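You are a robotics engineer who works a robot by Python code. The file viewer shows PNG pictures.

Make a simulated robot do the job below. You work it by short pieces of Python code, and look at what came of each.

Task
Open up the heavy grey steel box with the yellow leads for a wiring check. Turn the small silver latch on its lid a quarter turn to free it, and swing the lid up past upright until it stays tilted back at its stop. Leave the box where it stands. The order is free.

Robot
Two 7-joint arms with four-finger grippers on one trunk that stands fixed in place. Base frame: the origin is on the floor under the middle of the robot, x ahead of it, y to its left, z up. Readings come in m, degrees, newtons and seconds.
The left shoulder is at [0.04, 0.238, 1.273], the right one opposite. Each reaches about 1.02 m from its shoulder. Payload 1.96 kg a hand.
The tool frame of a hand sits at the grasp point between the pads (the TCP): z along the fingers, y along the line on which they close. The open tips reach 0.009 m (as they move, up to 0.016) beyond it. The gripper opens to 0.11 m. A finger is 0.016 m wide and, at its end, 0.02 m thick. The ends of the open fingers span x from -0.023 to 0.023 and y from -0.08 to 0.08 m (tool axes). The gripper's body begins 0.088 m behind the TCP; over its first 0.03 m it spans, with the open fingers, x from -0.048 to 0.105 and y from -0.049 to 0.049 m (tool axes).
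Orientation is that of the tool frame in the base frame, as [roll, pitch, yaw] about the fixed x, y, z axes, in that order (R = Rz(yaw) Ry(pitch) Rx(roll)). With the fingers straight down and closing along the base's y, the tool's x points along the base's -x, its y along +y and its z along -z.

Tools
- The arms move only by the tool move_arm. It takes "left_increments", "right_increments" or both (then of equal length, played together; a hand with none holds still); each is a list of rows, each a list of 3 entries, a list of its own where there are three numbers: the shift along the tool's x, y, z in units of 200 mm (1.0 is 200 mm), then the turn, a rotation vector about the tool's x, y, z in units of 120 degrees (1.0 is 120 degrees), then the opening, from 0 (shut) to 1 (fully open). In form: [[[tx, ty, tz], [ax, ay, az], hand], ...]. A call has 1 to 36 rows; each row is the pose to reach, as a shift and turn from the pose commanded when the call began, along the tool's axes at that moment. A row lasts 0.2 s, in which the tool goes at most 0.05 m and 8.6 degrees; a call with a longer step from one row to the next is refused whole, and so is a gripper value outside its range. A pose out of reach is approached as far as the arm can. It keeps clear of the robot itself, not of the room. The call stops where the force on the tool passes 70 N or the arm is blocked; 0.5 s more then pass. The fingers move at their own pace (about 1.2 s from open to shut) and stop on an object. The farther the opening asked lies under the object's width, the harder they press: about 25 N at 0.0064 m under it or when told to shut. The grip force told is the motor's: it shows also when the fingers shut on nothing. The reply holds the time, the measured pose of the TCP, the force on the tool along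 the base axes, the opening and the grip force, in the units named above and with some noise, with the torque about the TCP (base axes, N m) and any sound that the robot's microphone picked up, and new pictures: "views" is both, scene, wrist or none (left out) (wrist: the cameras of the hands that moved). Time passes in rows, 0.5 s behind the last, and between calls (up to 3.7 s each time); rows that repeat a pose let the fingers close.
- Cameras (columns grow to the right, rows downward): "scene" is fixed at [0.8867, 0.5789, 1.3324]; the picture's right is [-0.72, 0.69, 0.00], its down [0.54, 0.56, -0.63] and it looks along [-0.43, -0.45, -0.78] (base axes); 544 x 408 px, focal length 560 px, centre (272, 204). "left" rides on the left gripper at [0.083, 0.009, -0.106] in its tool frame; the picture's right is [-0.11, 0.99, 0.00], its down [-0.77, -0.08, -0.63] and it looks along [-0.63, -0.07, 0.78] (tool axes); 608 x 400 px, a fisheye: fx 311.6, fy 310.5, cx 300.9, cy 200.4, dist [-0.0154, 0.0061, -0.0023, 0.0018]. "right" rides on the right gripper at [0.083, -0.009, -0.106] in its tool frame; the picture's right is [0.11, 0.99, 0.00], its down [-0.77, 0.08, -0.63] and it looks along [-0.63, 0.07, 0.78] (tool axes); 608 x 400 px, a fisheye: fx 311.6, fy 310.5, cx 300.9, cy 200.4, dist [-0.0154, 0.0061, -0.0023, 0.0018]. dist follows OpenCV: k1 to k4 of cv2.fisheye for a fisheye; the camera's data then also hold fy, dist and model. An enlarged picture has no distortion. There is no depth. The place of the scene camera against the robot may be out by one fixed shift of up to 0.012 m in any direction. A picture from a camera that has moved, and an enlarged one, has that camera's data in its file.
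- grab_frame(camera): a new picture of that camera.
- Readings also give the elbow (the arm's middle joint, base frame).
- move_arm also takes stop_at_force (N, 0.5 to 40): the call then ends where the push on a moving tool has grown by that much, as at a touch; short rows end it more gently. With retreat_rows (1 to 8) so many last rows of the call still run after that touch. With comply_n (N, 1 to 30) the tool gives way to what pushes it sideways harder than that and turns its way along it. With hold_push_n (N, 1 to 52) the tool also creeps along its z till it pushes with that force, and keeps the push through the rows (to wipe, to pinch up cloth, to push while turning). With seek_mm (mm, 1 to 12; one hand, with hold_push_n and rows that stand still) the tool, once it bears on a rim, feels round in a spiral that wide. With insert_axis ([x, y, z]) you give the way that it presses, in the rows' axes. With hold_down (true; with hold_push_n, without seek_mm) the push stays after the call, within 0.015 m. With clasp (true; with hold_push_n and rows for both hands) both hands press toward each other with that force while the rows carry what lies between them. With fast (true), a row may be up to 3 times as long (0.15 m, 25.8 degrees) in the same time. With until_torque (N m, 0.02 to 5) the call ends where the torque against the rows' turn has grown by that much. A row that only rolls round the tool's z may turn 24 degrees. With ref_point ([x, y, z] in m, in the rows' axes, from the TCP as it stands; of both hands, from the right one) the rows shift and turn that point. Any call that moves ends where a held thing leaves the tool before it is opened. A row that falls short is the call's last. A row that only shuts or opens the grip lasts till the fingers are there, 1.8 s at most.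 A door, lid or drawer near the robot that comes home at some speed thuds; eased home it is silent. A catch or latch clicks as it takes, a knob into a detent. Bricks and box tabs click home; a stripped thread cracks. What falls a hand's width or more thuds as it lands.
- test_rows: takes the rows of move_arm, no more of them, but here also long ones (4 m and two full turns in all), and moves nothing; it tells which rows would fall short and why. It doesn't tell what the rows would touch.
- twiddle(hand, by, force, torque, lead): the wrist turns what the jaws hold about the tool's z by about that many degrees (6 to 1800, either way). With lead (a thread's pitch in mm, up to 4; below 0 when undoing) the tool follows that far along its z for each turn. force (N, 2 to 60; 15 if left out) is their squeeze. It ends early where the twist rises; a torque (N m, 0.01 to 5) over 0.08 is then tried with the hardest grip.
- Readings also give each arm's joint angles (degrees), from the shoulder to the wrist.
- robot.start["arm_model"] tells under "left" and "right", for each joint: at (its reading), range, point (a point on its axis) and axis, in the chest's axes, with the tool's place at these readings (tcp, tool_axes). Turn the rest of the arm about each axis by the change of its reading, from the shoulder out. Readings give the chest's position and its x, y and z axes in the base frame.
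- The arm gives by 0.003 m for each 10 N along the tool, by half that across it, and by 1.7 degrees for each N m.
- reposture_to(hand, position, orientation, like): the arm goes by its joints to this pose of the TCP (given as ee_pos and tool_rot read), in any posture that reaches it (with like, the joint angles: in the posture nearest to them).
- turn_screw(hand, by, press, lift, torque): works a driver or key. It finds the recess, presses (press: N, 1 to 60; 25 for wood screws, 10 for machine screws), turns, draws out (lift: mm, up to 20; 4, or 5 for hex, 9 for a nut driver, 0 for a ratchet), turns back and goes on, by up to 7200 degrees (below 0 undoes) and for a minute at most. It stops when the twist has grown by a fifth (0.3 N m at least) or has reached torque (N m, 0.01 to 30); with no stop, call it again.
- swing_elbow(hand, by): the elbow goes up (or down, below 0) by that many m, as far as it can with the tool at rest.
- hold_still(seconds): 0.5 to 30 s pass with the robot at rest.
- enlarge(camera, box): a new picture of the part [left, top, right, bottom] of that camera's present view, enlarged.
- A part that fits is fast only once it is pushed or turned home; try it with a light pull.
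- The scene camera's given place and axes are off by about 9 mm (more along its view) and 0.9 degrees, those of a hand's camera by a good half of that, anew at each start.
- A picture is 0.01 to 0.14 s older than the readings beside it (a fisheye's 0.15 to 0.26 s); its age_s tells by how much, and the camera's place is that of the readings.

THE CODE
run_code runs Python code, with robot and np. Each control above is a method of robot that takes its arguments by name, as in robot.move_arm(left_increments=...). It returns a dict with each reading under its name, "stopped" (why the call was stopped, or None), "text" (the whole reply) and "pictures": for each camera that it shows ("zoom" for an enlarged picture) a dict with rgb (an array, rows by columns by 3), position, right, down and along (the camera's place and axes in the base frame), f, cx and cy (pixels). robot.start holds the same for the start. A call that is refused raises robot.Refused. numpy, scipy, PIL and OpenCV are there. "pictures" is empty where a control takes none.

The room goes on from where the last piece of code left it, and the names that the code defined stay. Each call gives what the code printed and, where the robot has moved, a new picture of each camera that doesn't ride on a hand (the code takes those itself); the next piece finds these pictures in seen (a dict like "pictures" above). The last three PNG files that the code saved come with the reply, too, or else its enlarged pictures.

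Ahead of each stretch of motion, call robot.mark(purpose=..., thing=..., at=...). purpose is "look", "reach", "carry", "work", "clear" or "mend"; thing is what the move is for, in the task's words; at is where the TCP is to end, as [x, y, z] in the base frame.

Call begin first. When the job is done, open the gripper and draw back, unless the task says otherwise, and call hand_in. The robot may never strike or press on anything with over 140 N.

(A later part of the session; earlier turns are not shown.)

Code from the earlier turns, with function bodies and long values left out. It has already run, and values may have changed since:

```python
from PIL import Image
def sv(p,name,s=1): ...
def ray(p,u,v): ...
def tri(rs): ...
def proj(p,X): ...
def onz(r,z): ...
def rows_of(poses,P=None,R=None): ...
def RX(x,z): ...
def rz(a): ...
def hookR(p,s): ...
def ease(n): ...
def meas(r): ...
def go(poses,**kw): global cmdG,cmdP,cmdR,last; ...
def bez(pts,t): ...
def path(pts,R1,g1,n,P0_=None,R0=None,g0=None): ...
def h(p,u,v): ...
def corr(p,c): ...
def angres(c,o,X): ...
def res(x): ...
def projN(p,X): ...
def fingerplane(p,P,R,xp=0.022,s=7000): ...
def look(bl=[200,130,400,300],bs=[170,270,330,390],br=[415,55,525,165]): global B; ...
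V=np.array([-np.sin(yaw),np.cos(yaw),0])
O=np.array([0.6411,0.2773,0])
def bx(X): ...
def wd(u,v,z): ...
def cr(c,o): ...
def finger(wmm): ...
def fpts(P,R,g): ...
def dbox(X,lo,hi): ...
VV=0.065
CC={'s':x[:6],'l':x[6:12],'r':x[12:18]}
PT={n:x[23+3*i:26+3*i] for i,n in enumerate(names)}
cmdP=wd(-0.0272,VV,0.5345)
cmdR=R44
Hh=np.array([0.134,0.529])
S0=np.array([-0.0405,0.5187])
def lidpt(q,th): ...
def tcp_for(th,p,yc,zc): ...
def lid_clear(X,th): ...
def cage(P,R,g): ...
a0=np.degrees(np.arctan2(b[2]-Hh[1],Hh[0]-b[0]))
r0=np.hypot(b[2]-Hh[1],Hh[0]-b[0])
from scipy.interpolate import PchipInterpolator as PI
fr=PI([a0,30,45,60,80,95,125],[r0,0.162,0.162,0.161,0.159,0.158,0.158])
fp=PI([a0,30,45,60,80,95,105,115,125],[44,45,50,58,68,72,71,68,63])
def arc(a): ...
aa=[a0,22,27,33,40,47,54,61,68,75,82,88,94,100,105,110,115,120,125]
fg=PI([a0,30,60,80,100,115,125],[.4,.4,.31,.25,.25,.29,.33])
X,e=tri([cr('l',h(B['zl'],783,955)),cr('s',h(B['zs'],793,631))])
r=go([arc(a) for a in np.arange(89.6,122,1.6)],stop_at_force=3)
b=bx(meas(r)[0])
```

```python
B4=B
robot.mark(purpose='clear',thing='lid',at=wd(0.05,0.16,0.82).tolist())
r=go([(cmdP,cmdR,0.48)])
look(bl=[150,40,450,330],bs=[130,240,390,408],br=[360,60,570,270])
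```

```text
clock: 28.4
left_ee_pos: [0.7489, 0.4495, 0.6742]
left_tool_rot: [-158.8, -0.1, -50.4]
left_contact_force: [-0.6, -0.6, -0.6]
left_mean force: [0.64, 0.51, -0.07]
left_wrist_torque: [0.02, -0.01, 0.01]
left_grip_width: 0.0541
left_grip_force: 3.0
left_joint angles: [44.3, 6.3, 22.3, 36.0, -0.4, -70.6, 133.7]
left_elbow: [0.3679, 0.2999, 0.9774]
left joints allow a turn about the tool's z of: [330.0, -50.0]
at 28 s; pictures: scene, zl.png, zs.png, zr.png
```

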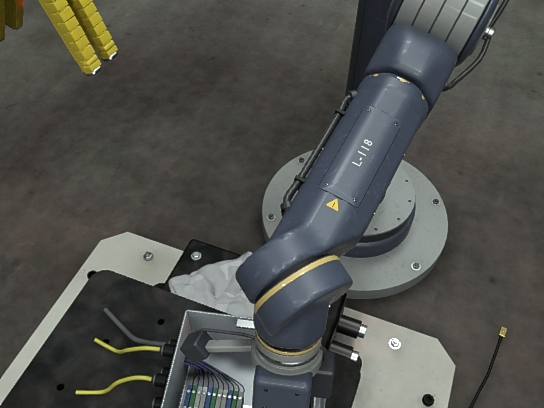

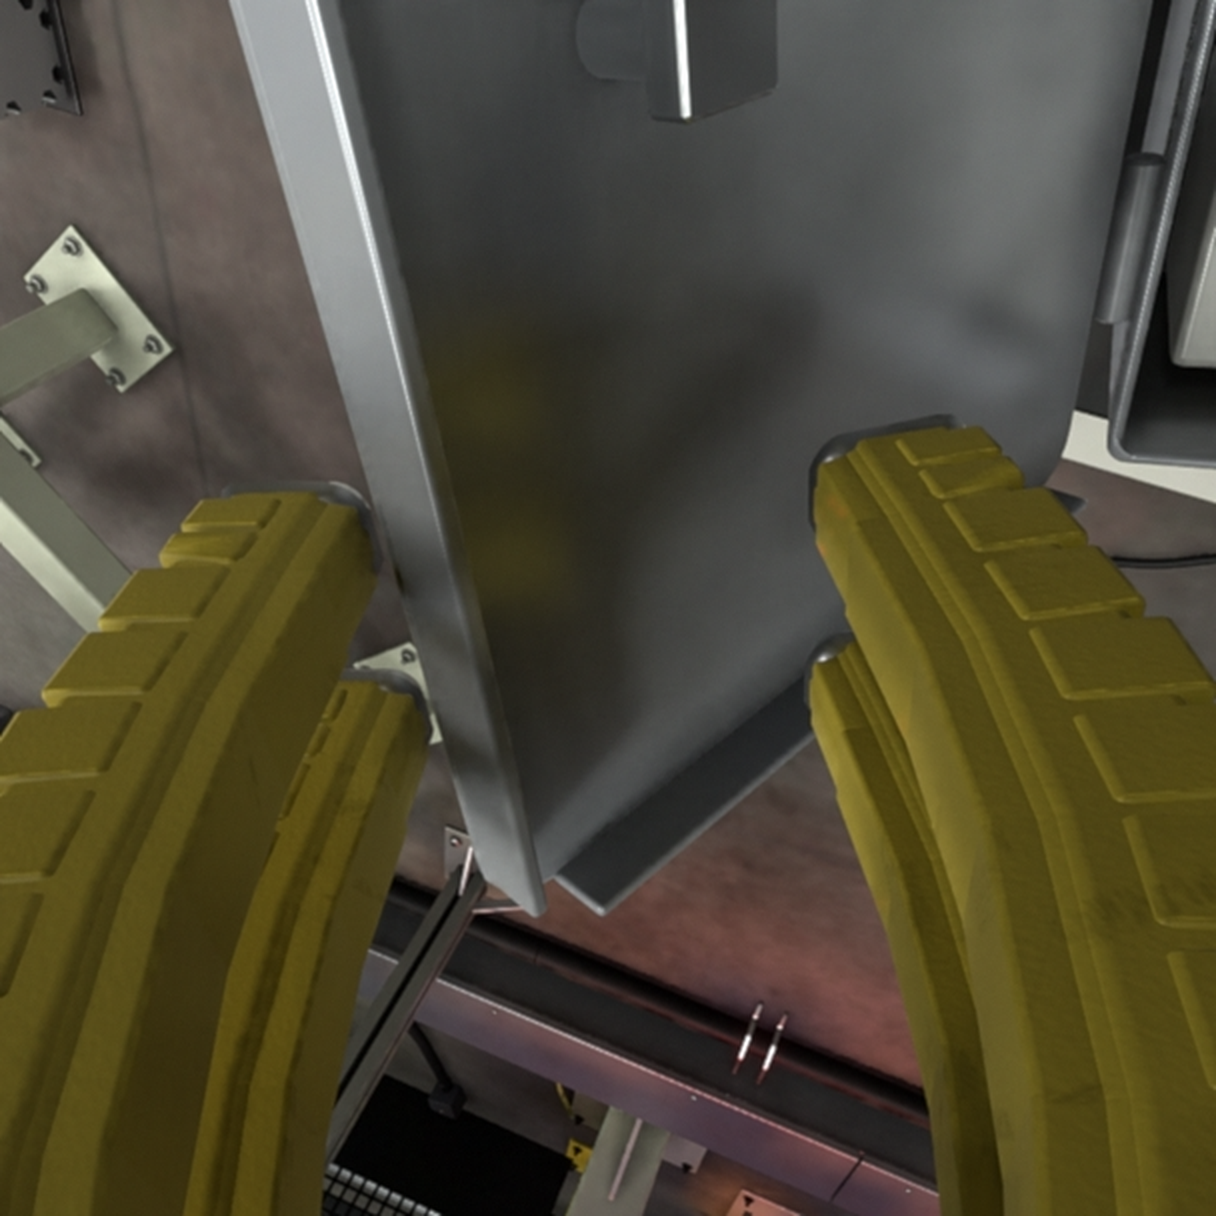

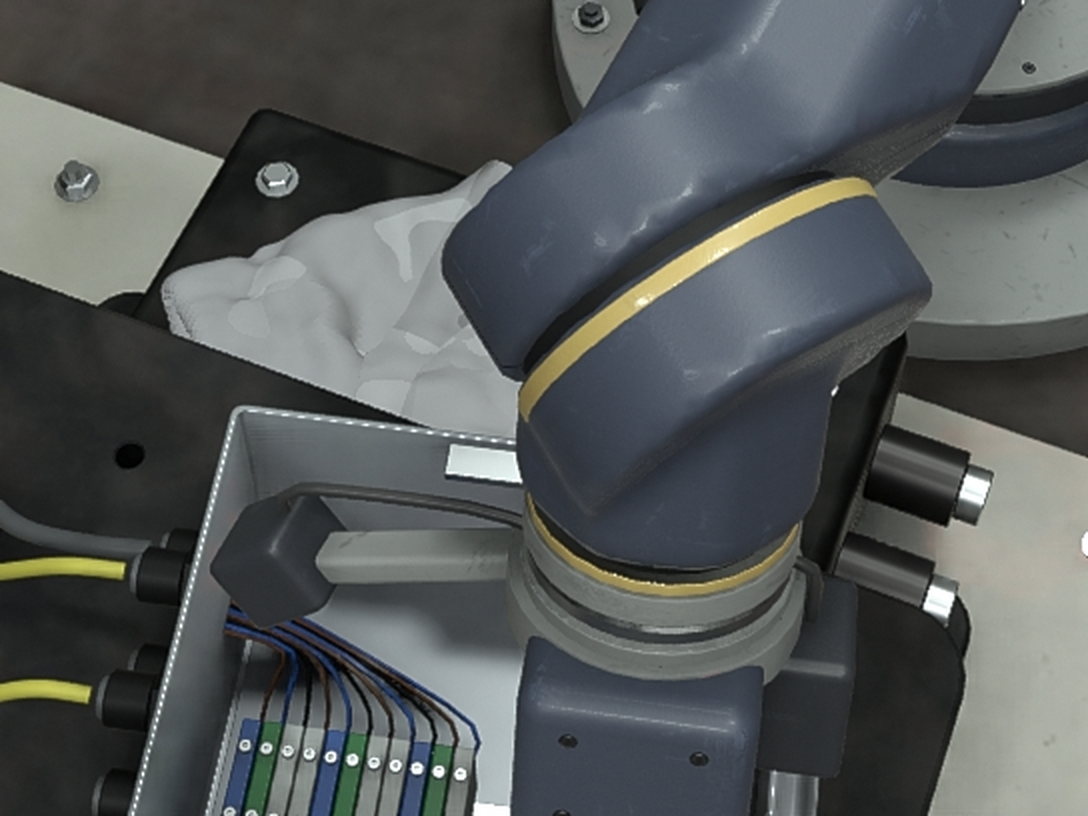

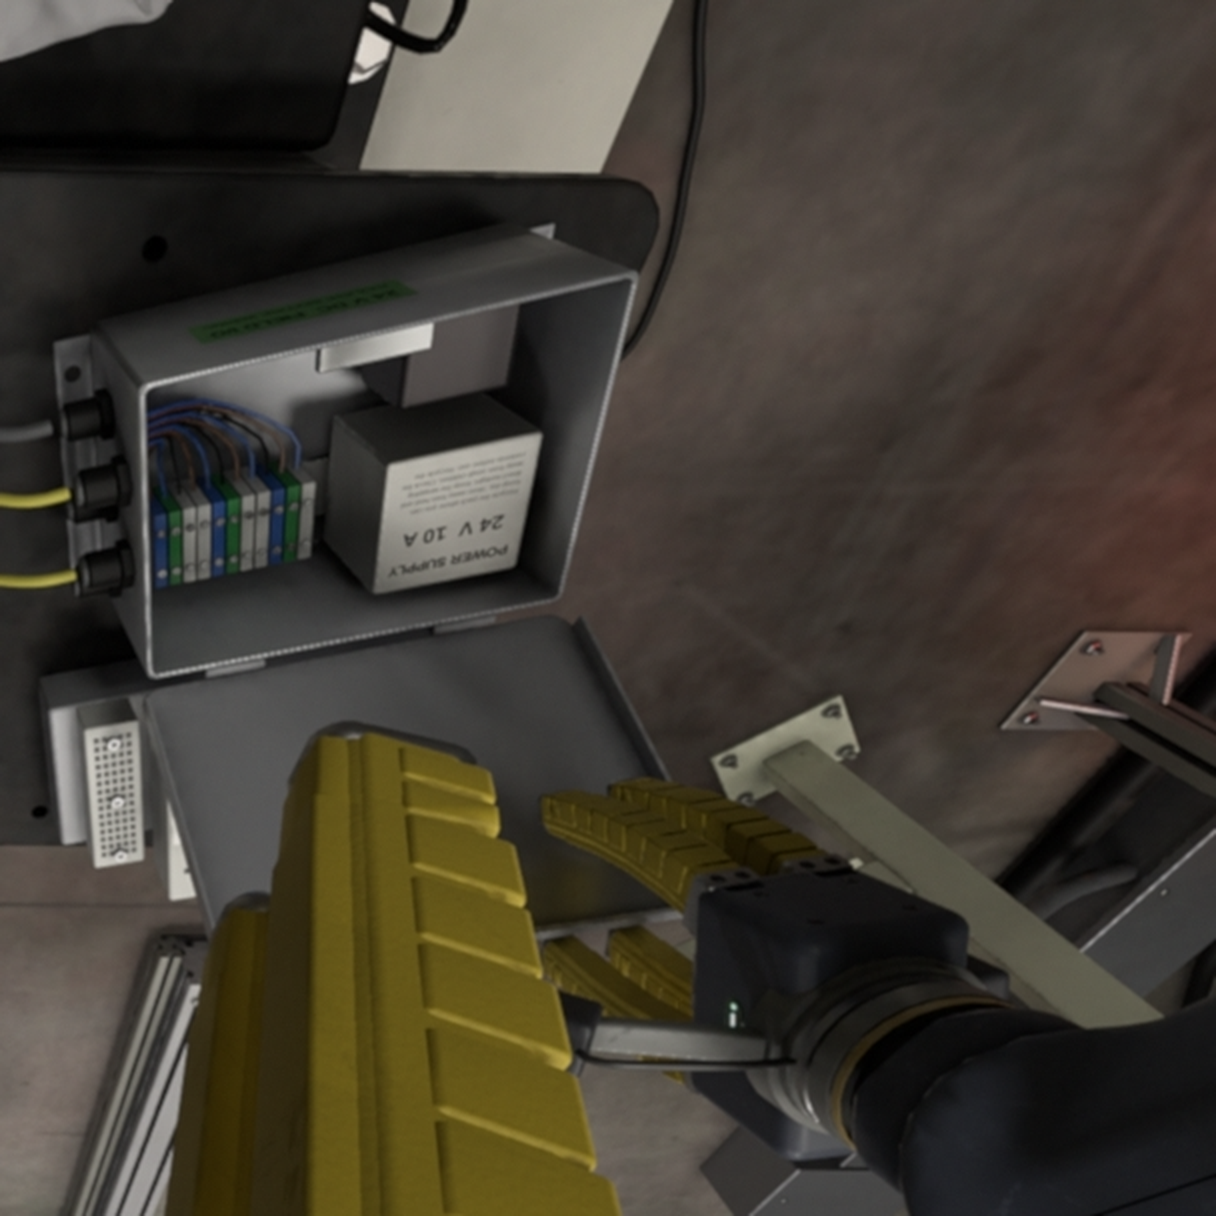

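```python
def lidang(p,px):
    o,d=cr('l',h(p,*px));t=(0.1014-(o-O)@V)/(d@V);b=bx(o+t*d)
    ths=np.arange(90,135,0.05);e=[np.linalg.norm(proj(corr(p,CC['l']),wd(lidpt(S0,t)[0],0.1014,lidpt(S0,t)[1]))*2+.5-px) for t in ths]
    return b,ths[np.argmin(e)],min(e)
print(lidang(B4['zl'],(574,938)),lidang(B['zl'],(537,916)))
Pm,Rm=meas(last)
print(cage(Pm,Rm,0.29),cage(Pm,Rm,0.475))
B5=B
r=robot.enlarge(camera='left',box=[215,140,295,230]);p=r['pictures']['zoom'];print(r['text'])
Image.fromarray((255*(p['rgb']/255.)**0.7).astype(np.uint8)).resize((1216,1216),Image.LANCZOS).save('zz.png')
```

```text
(array([0.1959, 0.1014, 0.6903]), np.float64(114.24999999999862), np.float64(13.784682716675755)) (array([0.2023, 0.1014, 0.6884]), np.float64(116.4999999999985), np.float64(8.979150503261463))
(np.float64(110.12988732794209), np.float64(114.37988732794209), array([ 0.0001, -0.0238]), np.float64(0.12281279135453664), np.float64(0.16221313874443588)) (np.float64(106.62988732794209), np.float64(118.37988732794209), array([ 0.0087, -0.0301]), np.float64(0.11652582996060436), np.float64(0.17067723319650563))
6.49 times; it has an f, cx and cy of its own
at 28 s; pictures: zz.png
```

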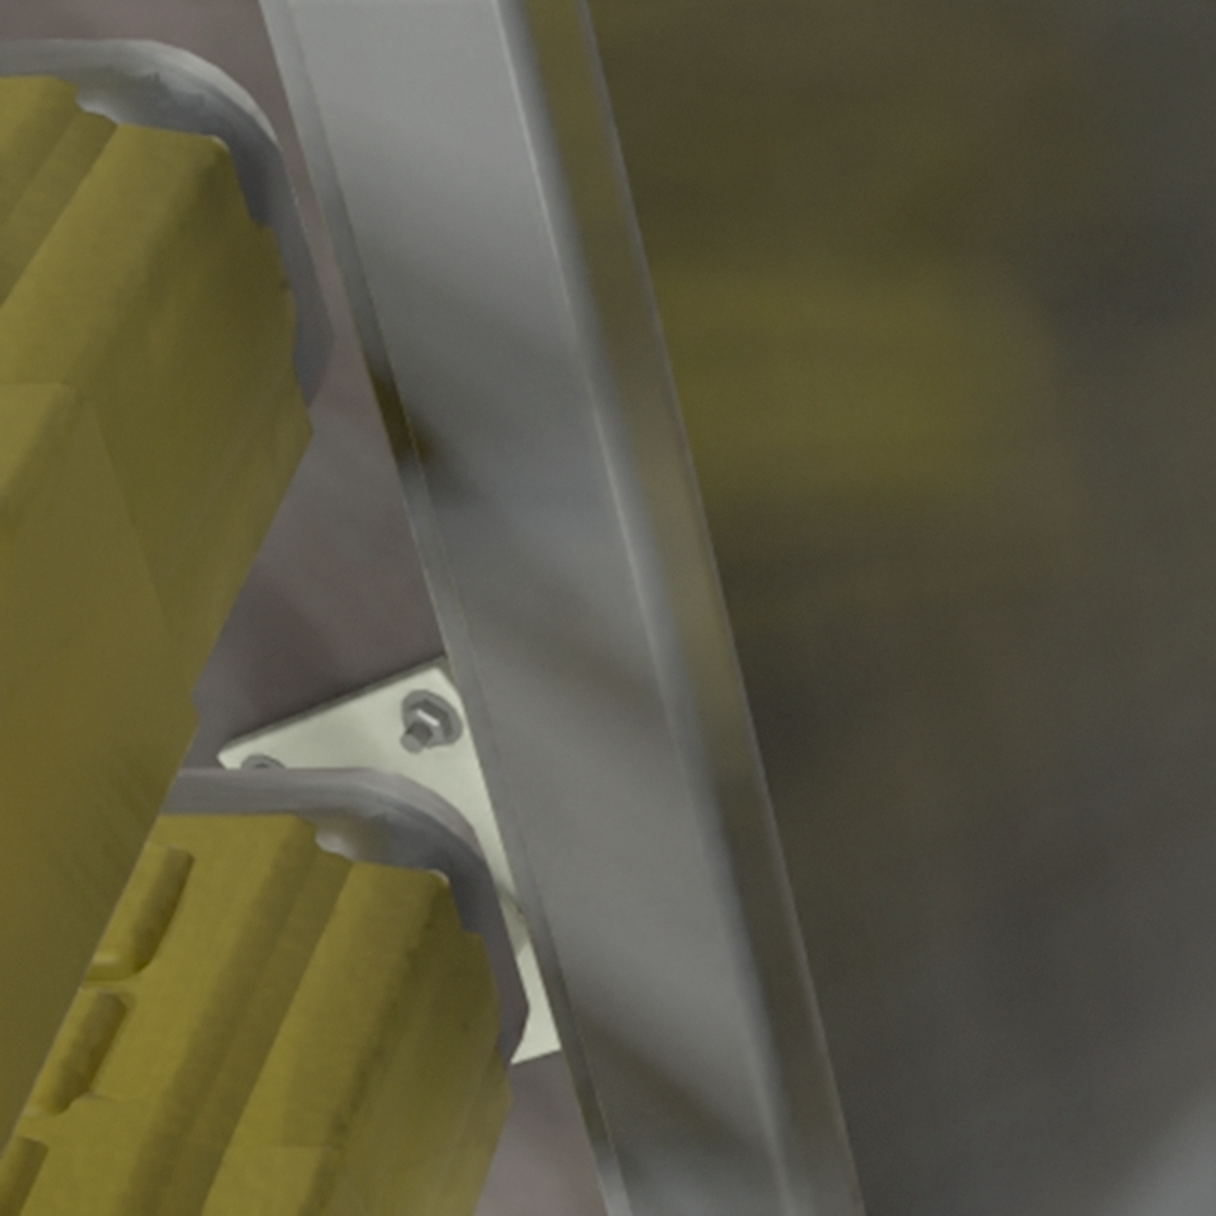

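```python
b=bx(cmdP)
pp=path([wd(b[0]+0.012,b[1],b[2]+0.07),wd(0.15,0.10,0.80),wd(0.05,0.16,0.82)],hookR(78,-1),1.0,10)
cl=[min(lid_clear(f,116.5) for f in fpts(P,R,g)) for P,R,g in pp];print(np.array(cl))
t=robot.test_rows(left_increments=rows_of(pp))['text'];print(t)
if min(cl)>0.002 and 'every' in t:
    r=go(pp)
    look(bl=[100,0,500,330],bs=[60,210,470,408],br=[290,20,570,270])
```

```text
[0.0076 0.0171 0.0356 0.056  0.0762 0.0973 0.1183 0.1363 0.1479 0.1522]
every row is in reach
clock: 30.9
left_ee_pos: [0.5754, 0.4325, 0.8213]
left_tool_rot: [-167.6, 0.0, -50.3]
left_contact_force: [0.5, -1.1, -0.1]
left_wrist_torque: [0.02, 0.0, -0.02]
left_grip_width: 0.1085
left_grip_force: 0.4
left_joint angles: [35.5, -12.5, 43.9, 97.6, 11.7, -126.5, 125.5]
left_elbow: [0.3153, 0.1665, 0.9296]
left joints allow a turn about the tool's z of: [360.0, -20.0]
at 31 s; pictures: scene, zl.png, zs.png, zr.png
```

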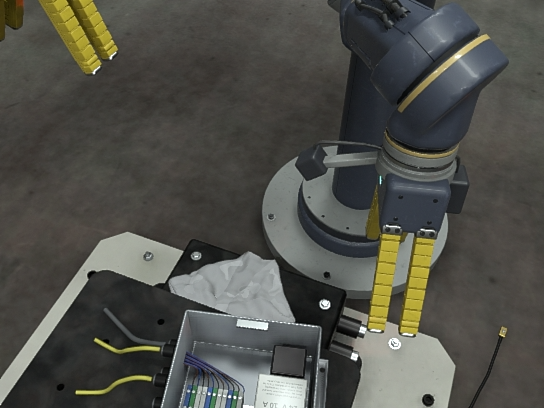

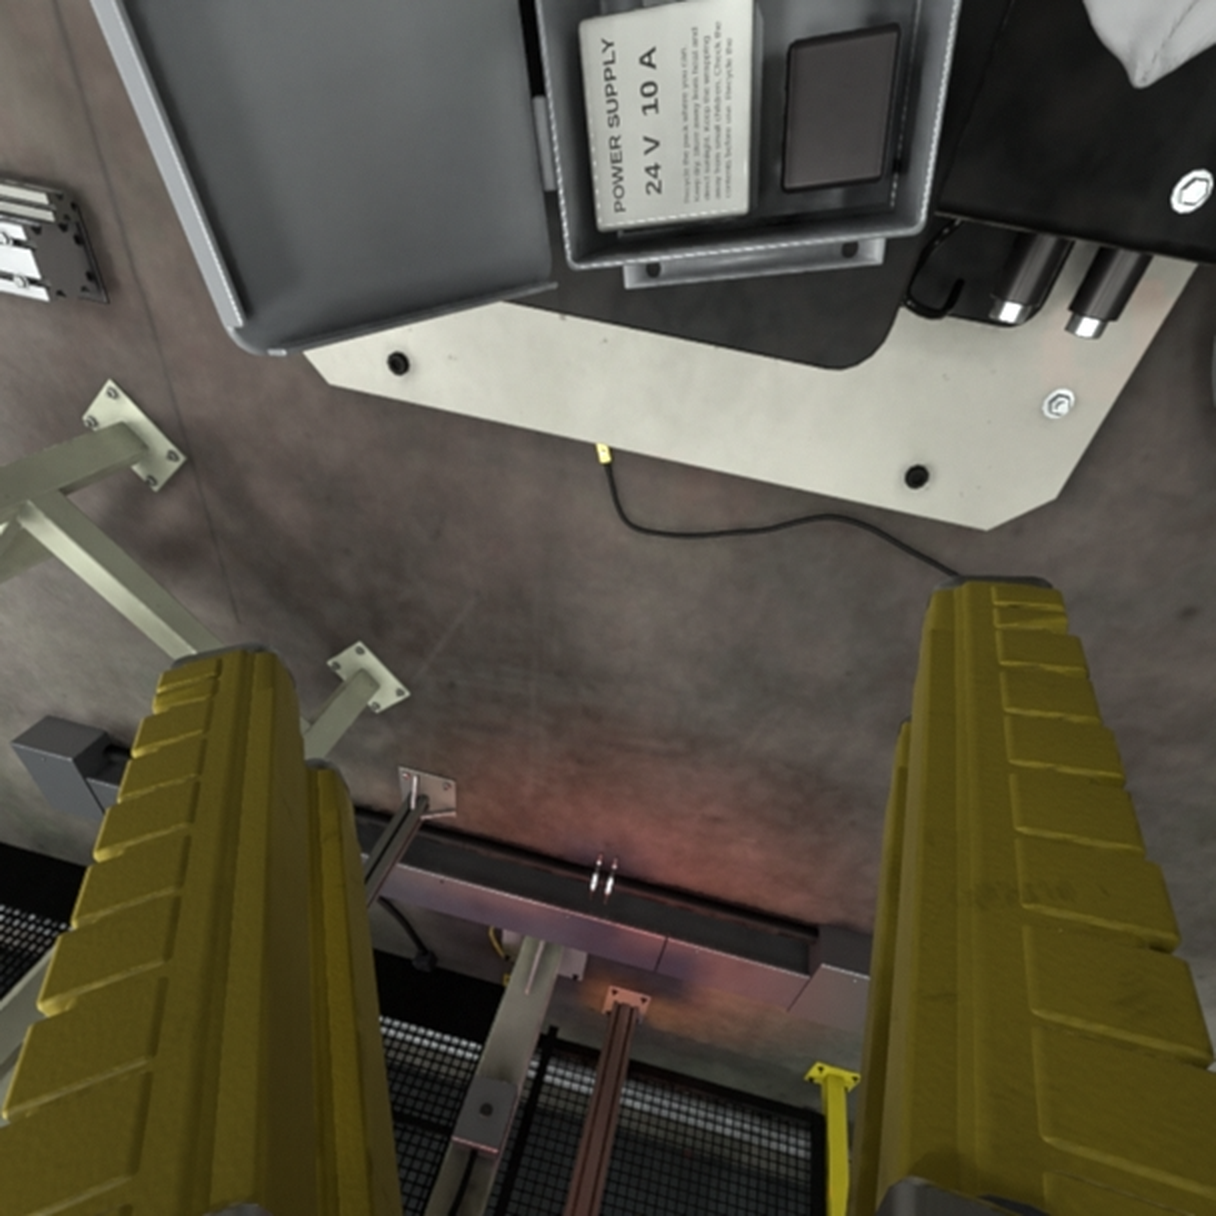

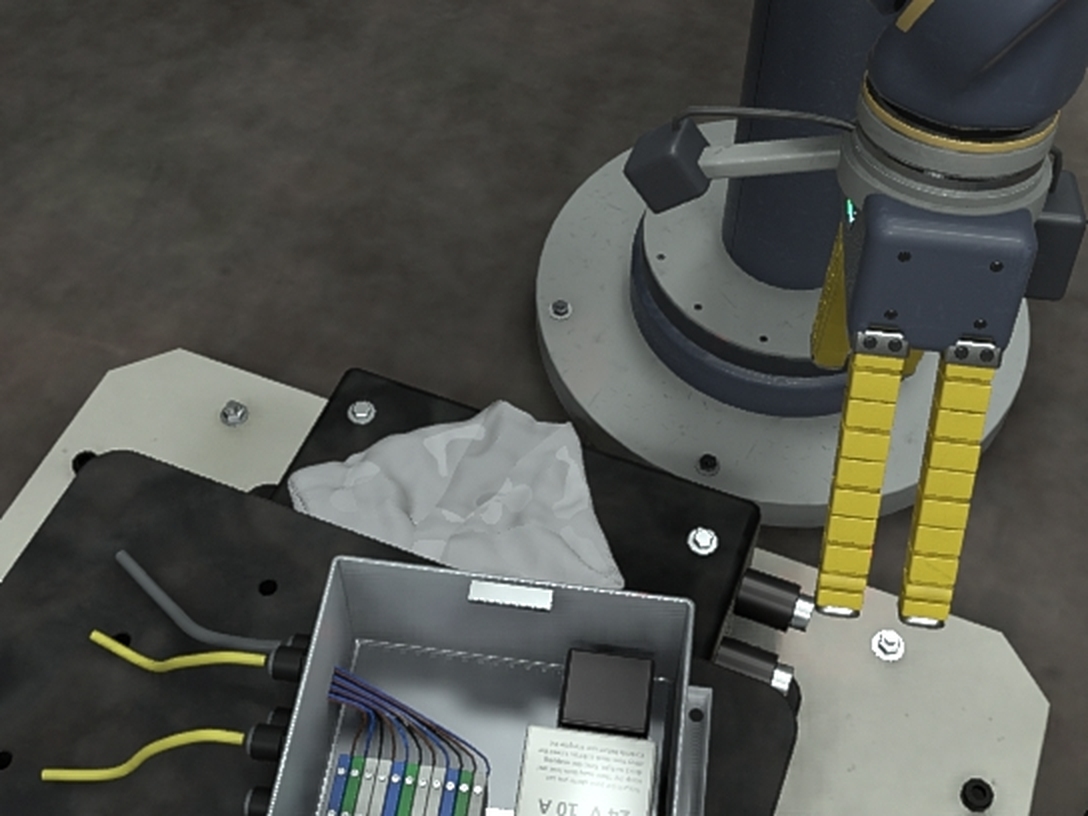

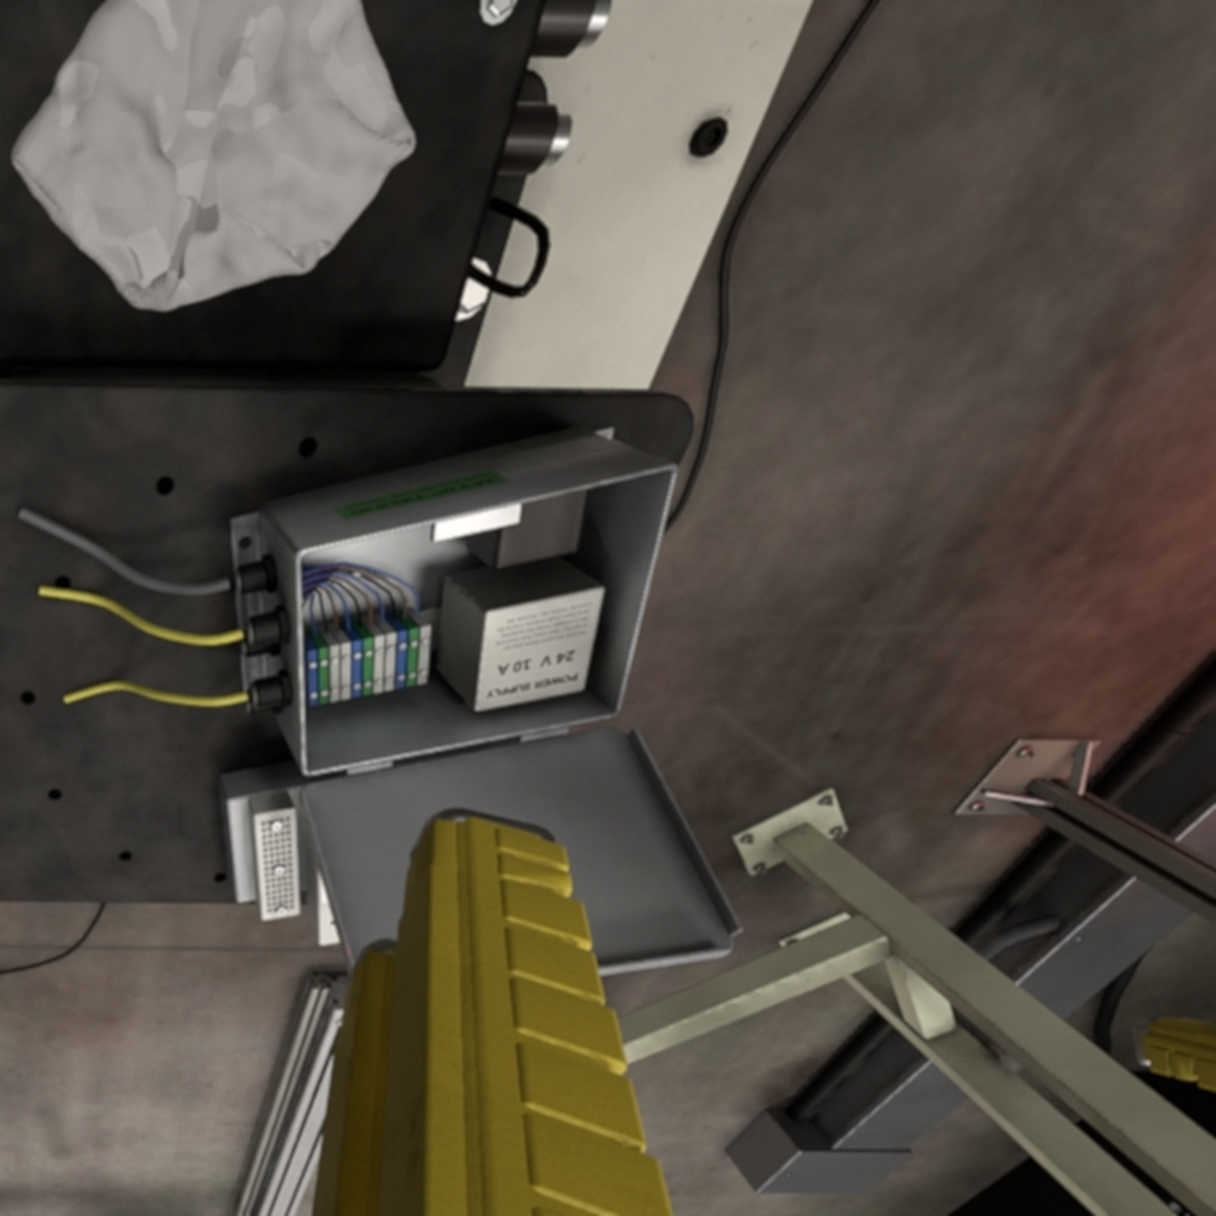

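```python
print('lid',lidang(B['zl'],(239,324)))
print('flange corner now (613,428), before',proj(corr(B['zr'],CC['r']),PT['fl'])*2+.5)
p=robot.enlarge(camera='right',box=[360,60,570,270])['pictures']['zoom']
Image.fromarray(np.hstack([B5['zr']['rgb'],p['rgb'],np.clip(3*np.abs(p['rgb'].astype(int)-B5['zr']['rgb']),0,255).astype(np.uint8)])).save('cmp.png')
```

```text
lid (array([0.2008, 0.1014, 0.6888]), np.float64(115.19999999999857), np.float64(0.7714901382220101))
flange corner now (613,428), before [613.5912 428.3974]
at 31 s; pictures: cmp.png
```

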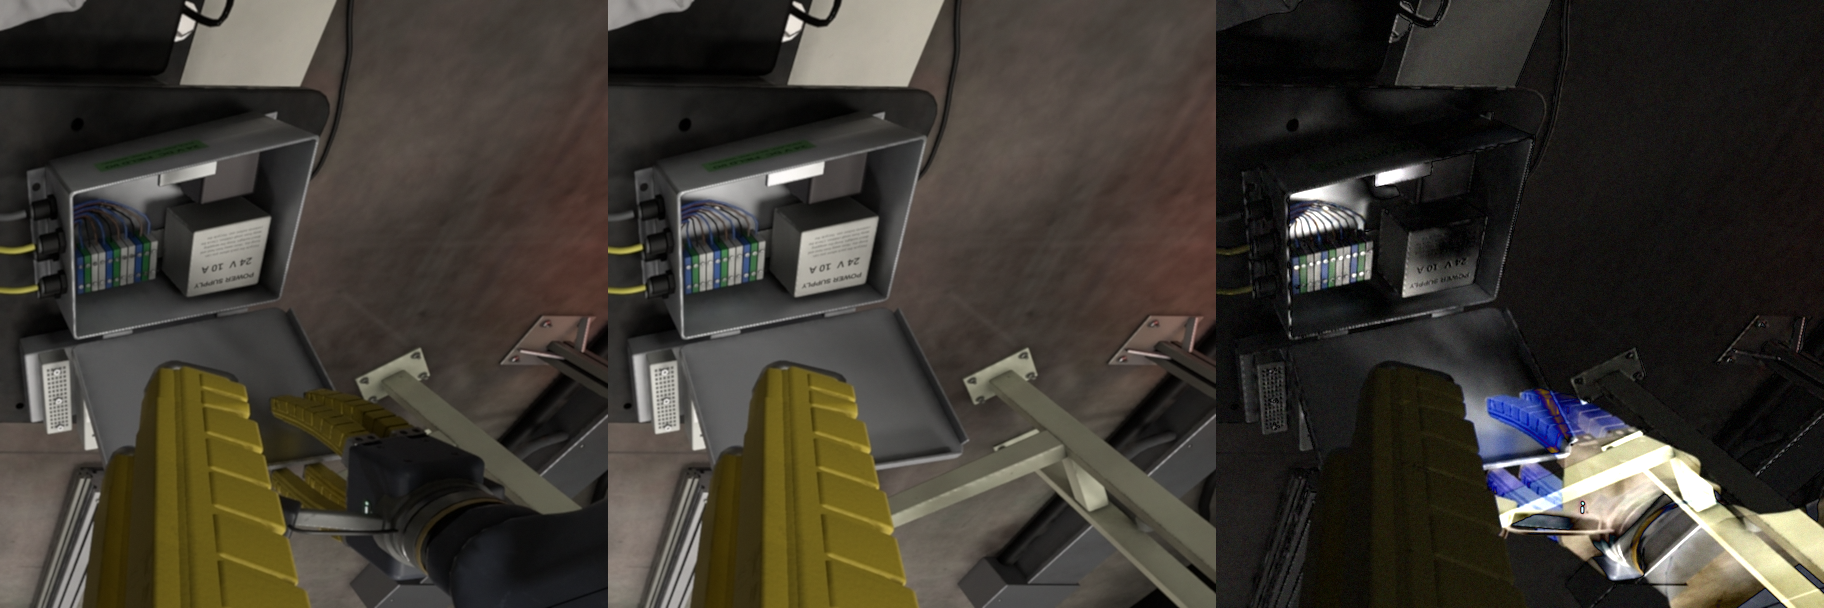

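Request:
hand_in()

```text
Handed in.
```

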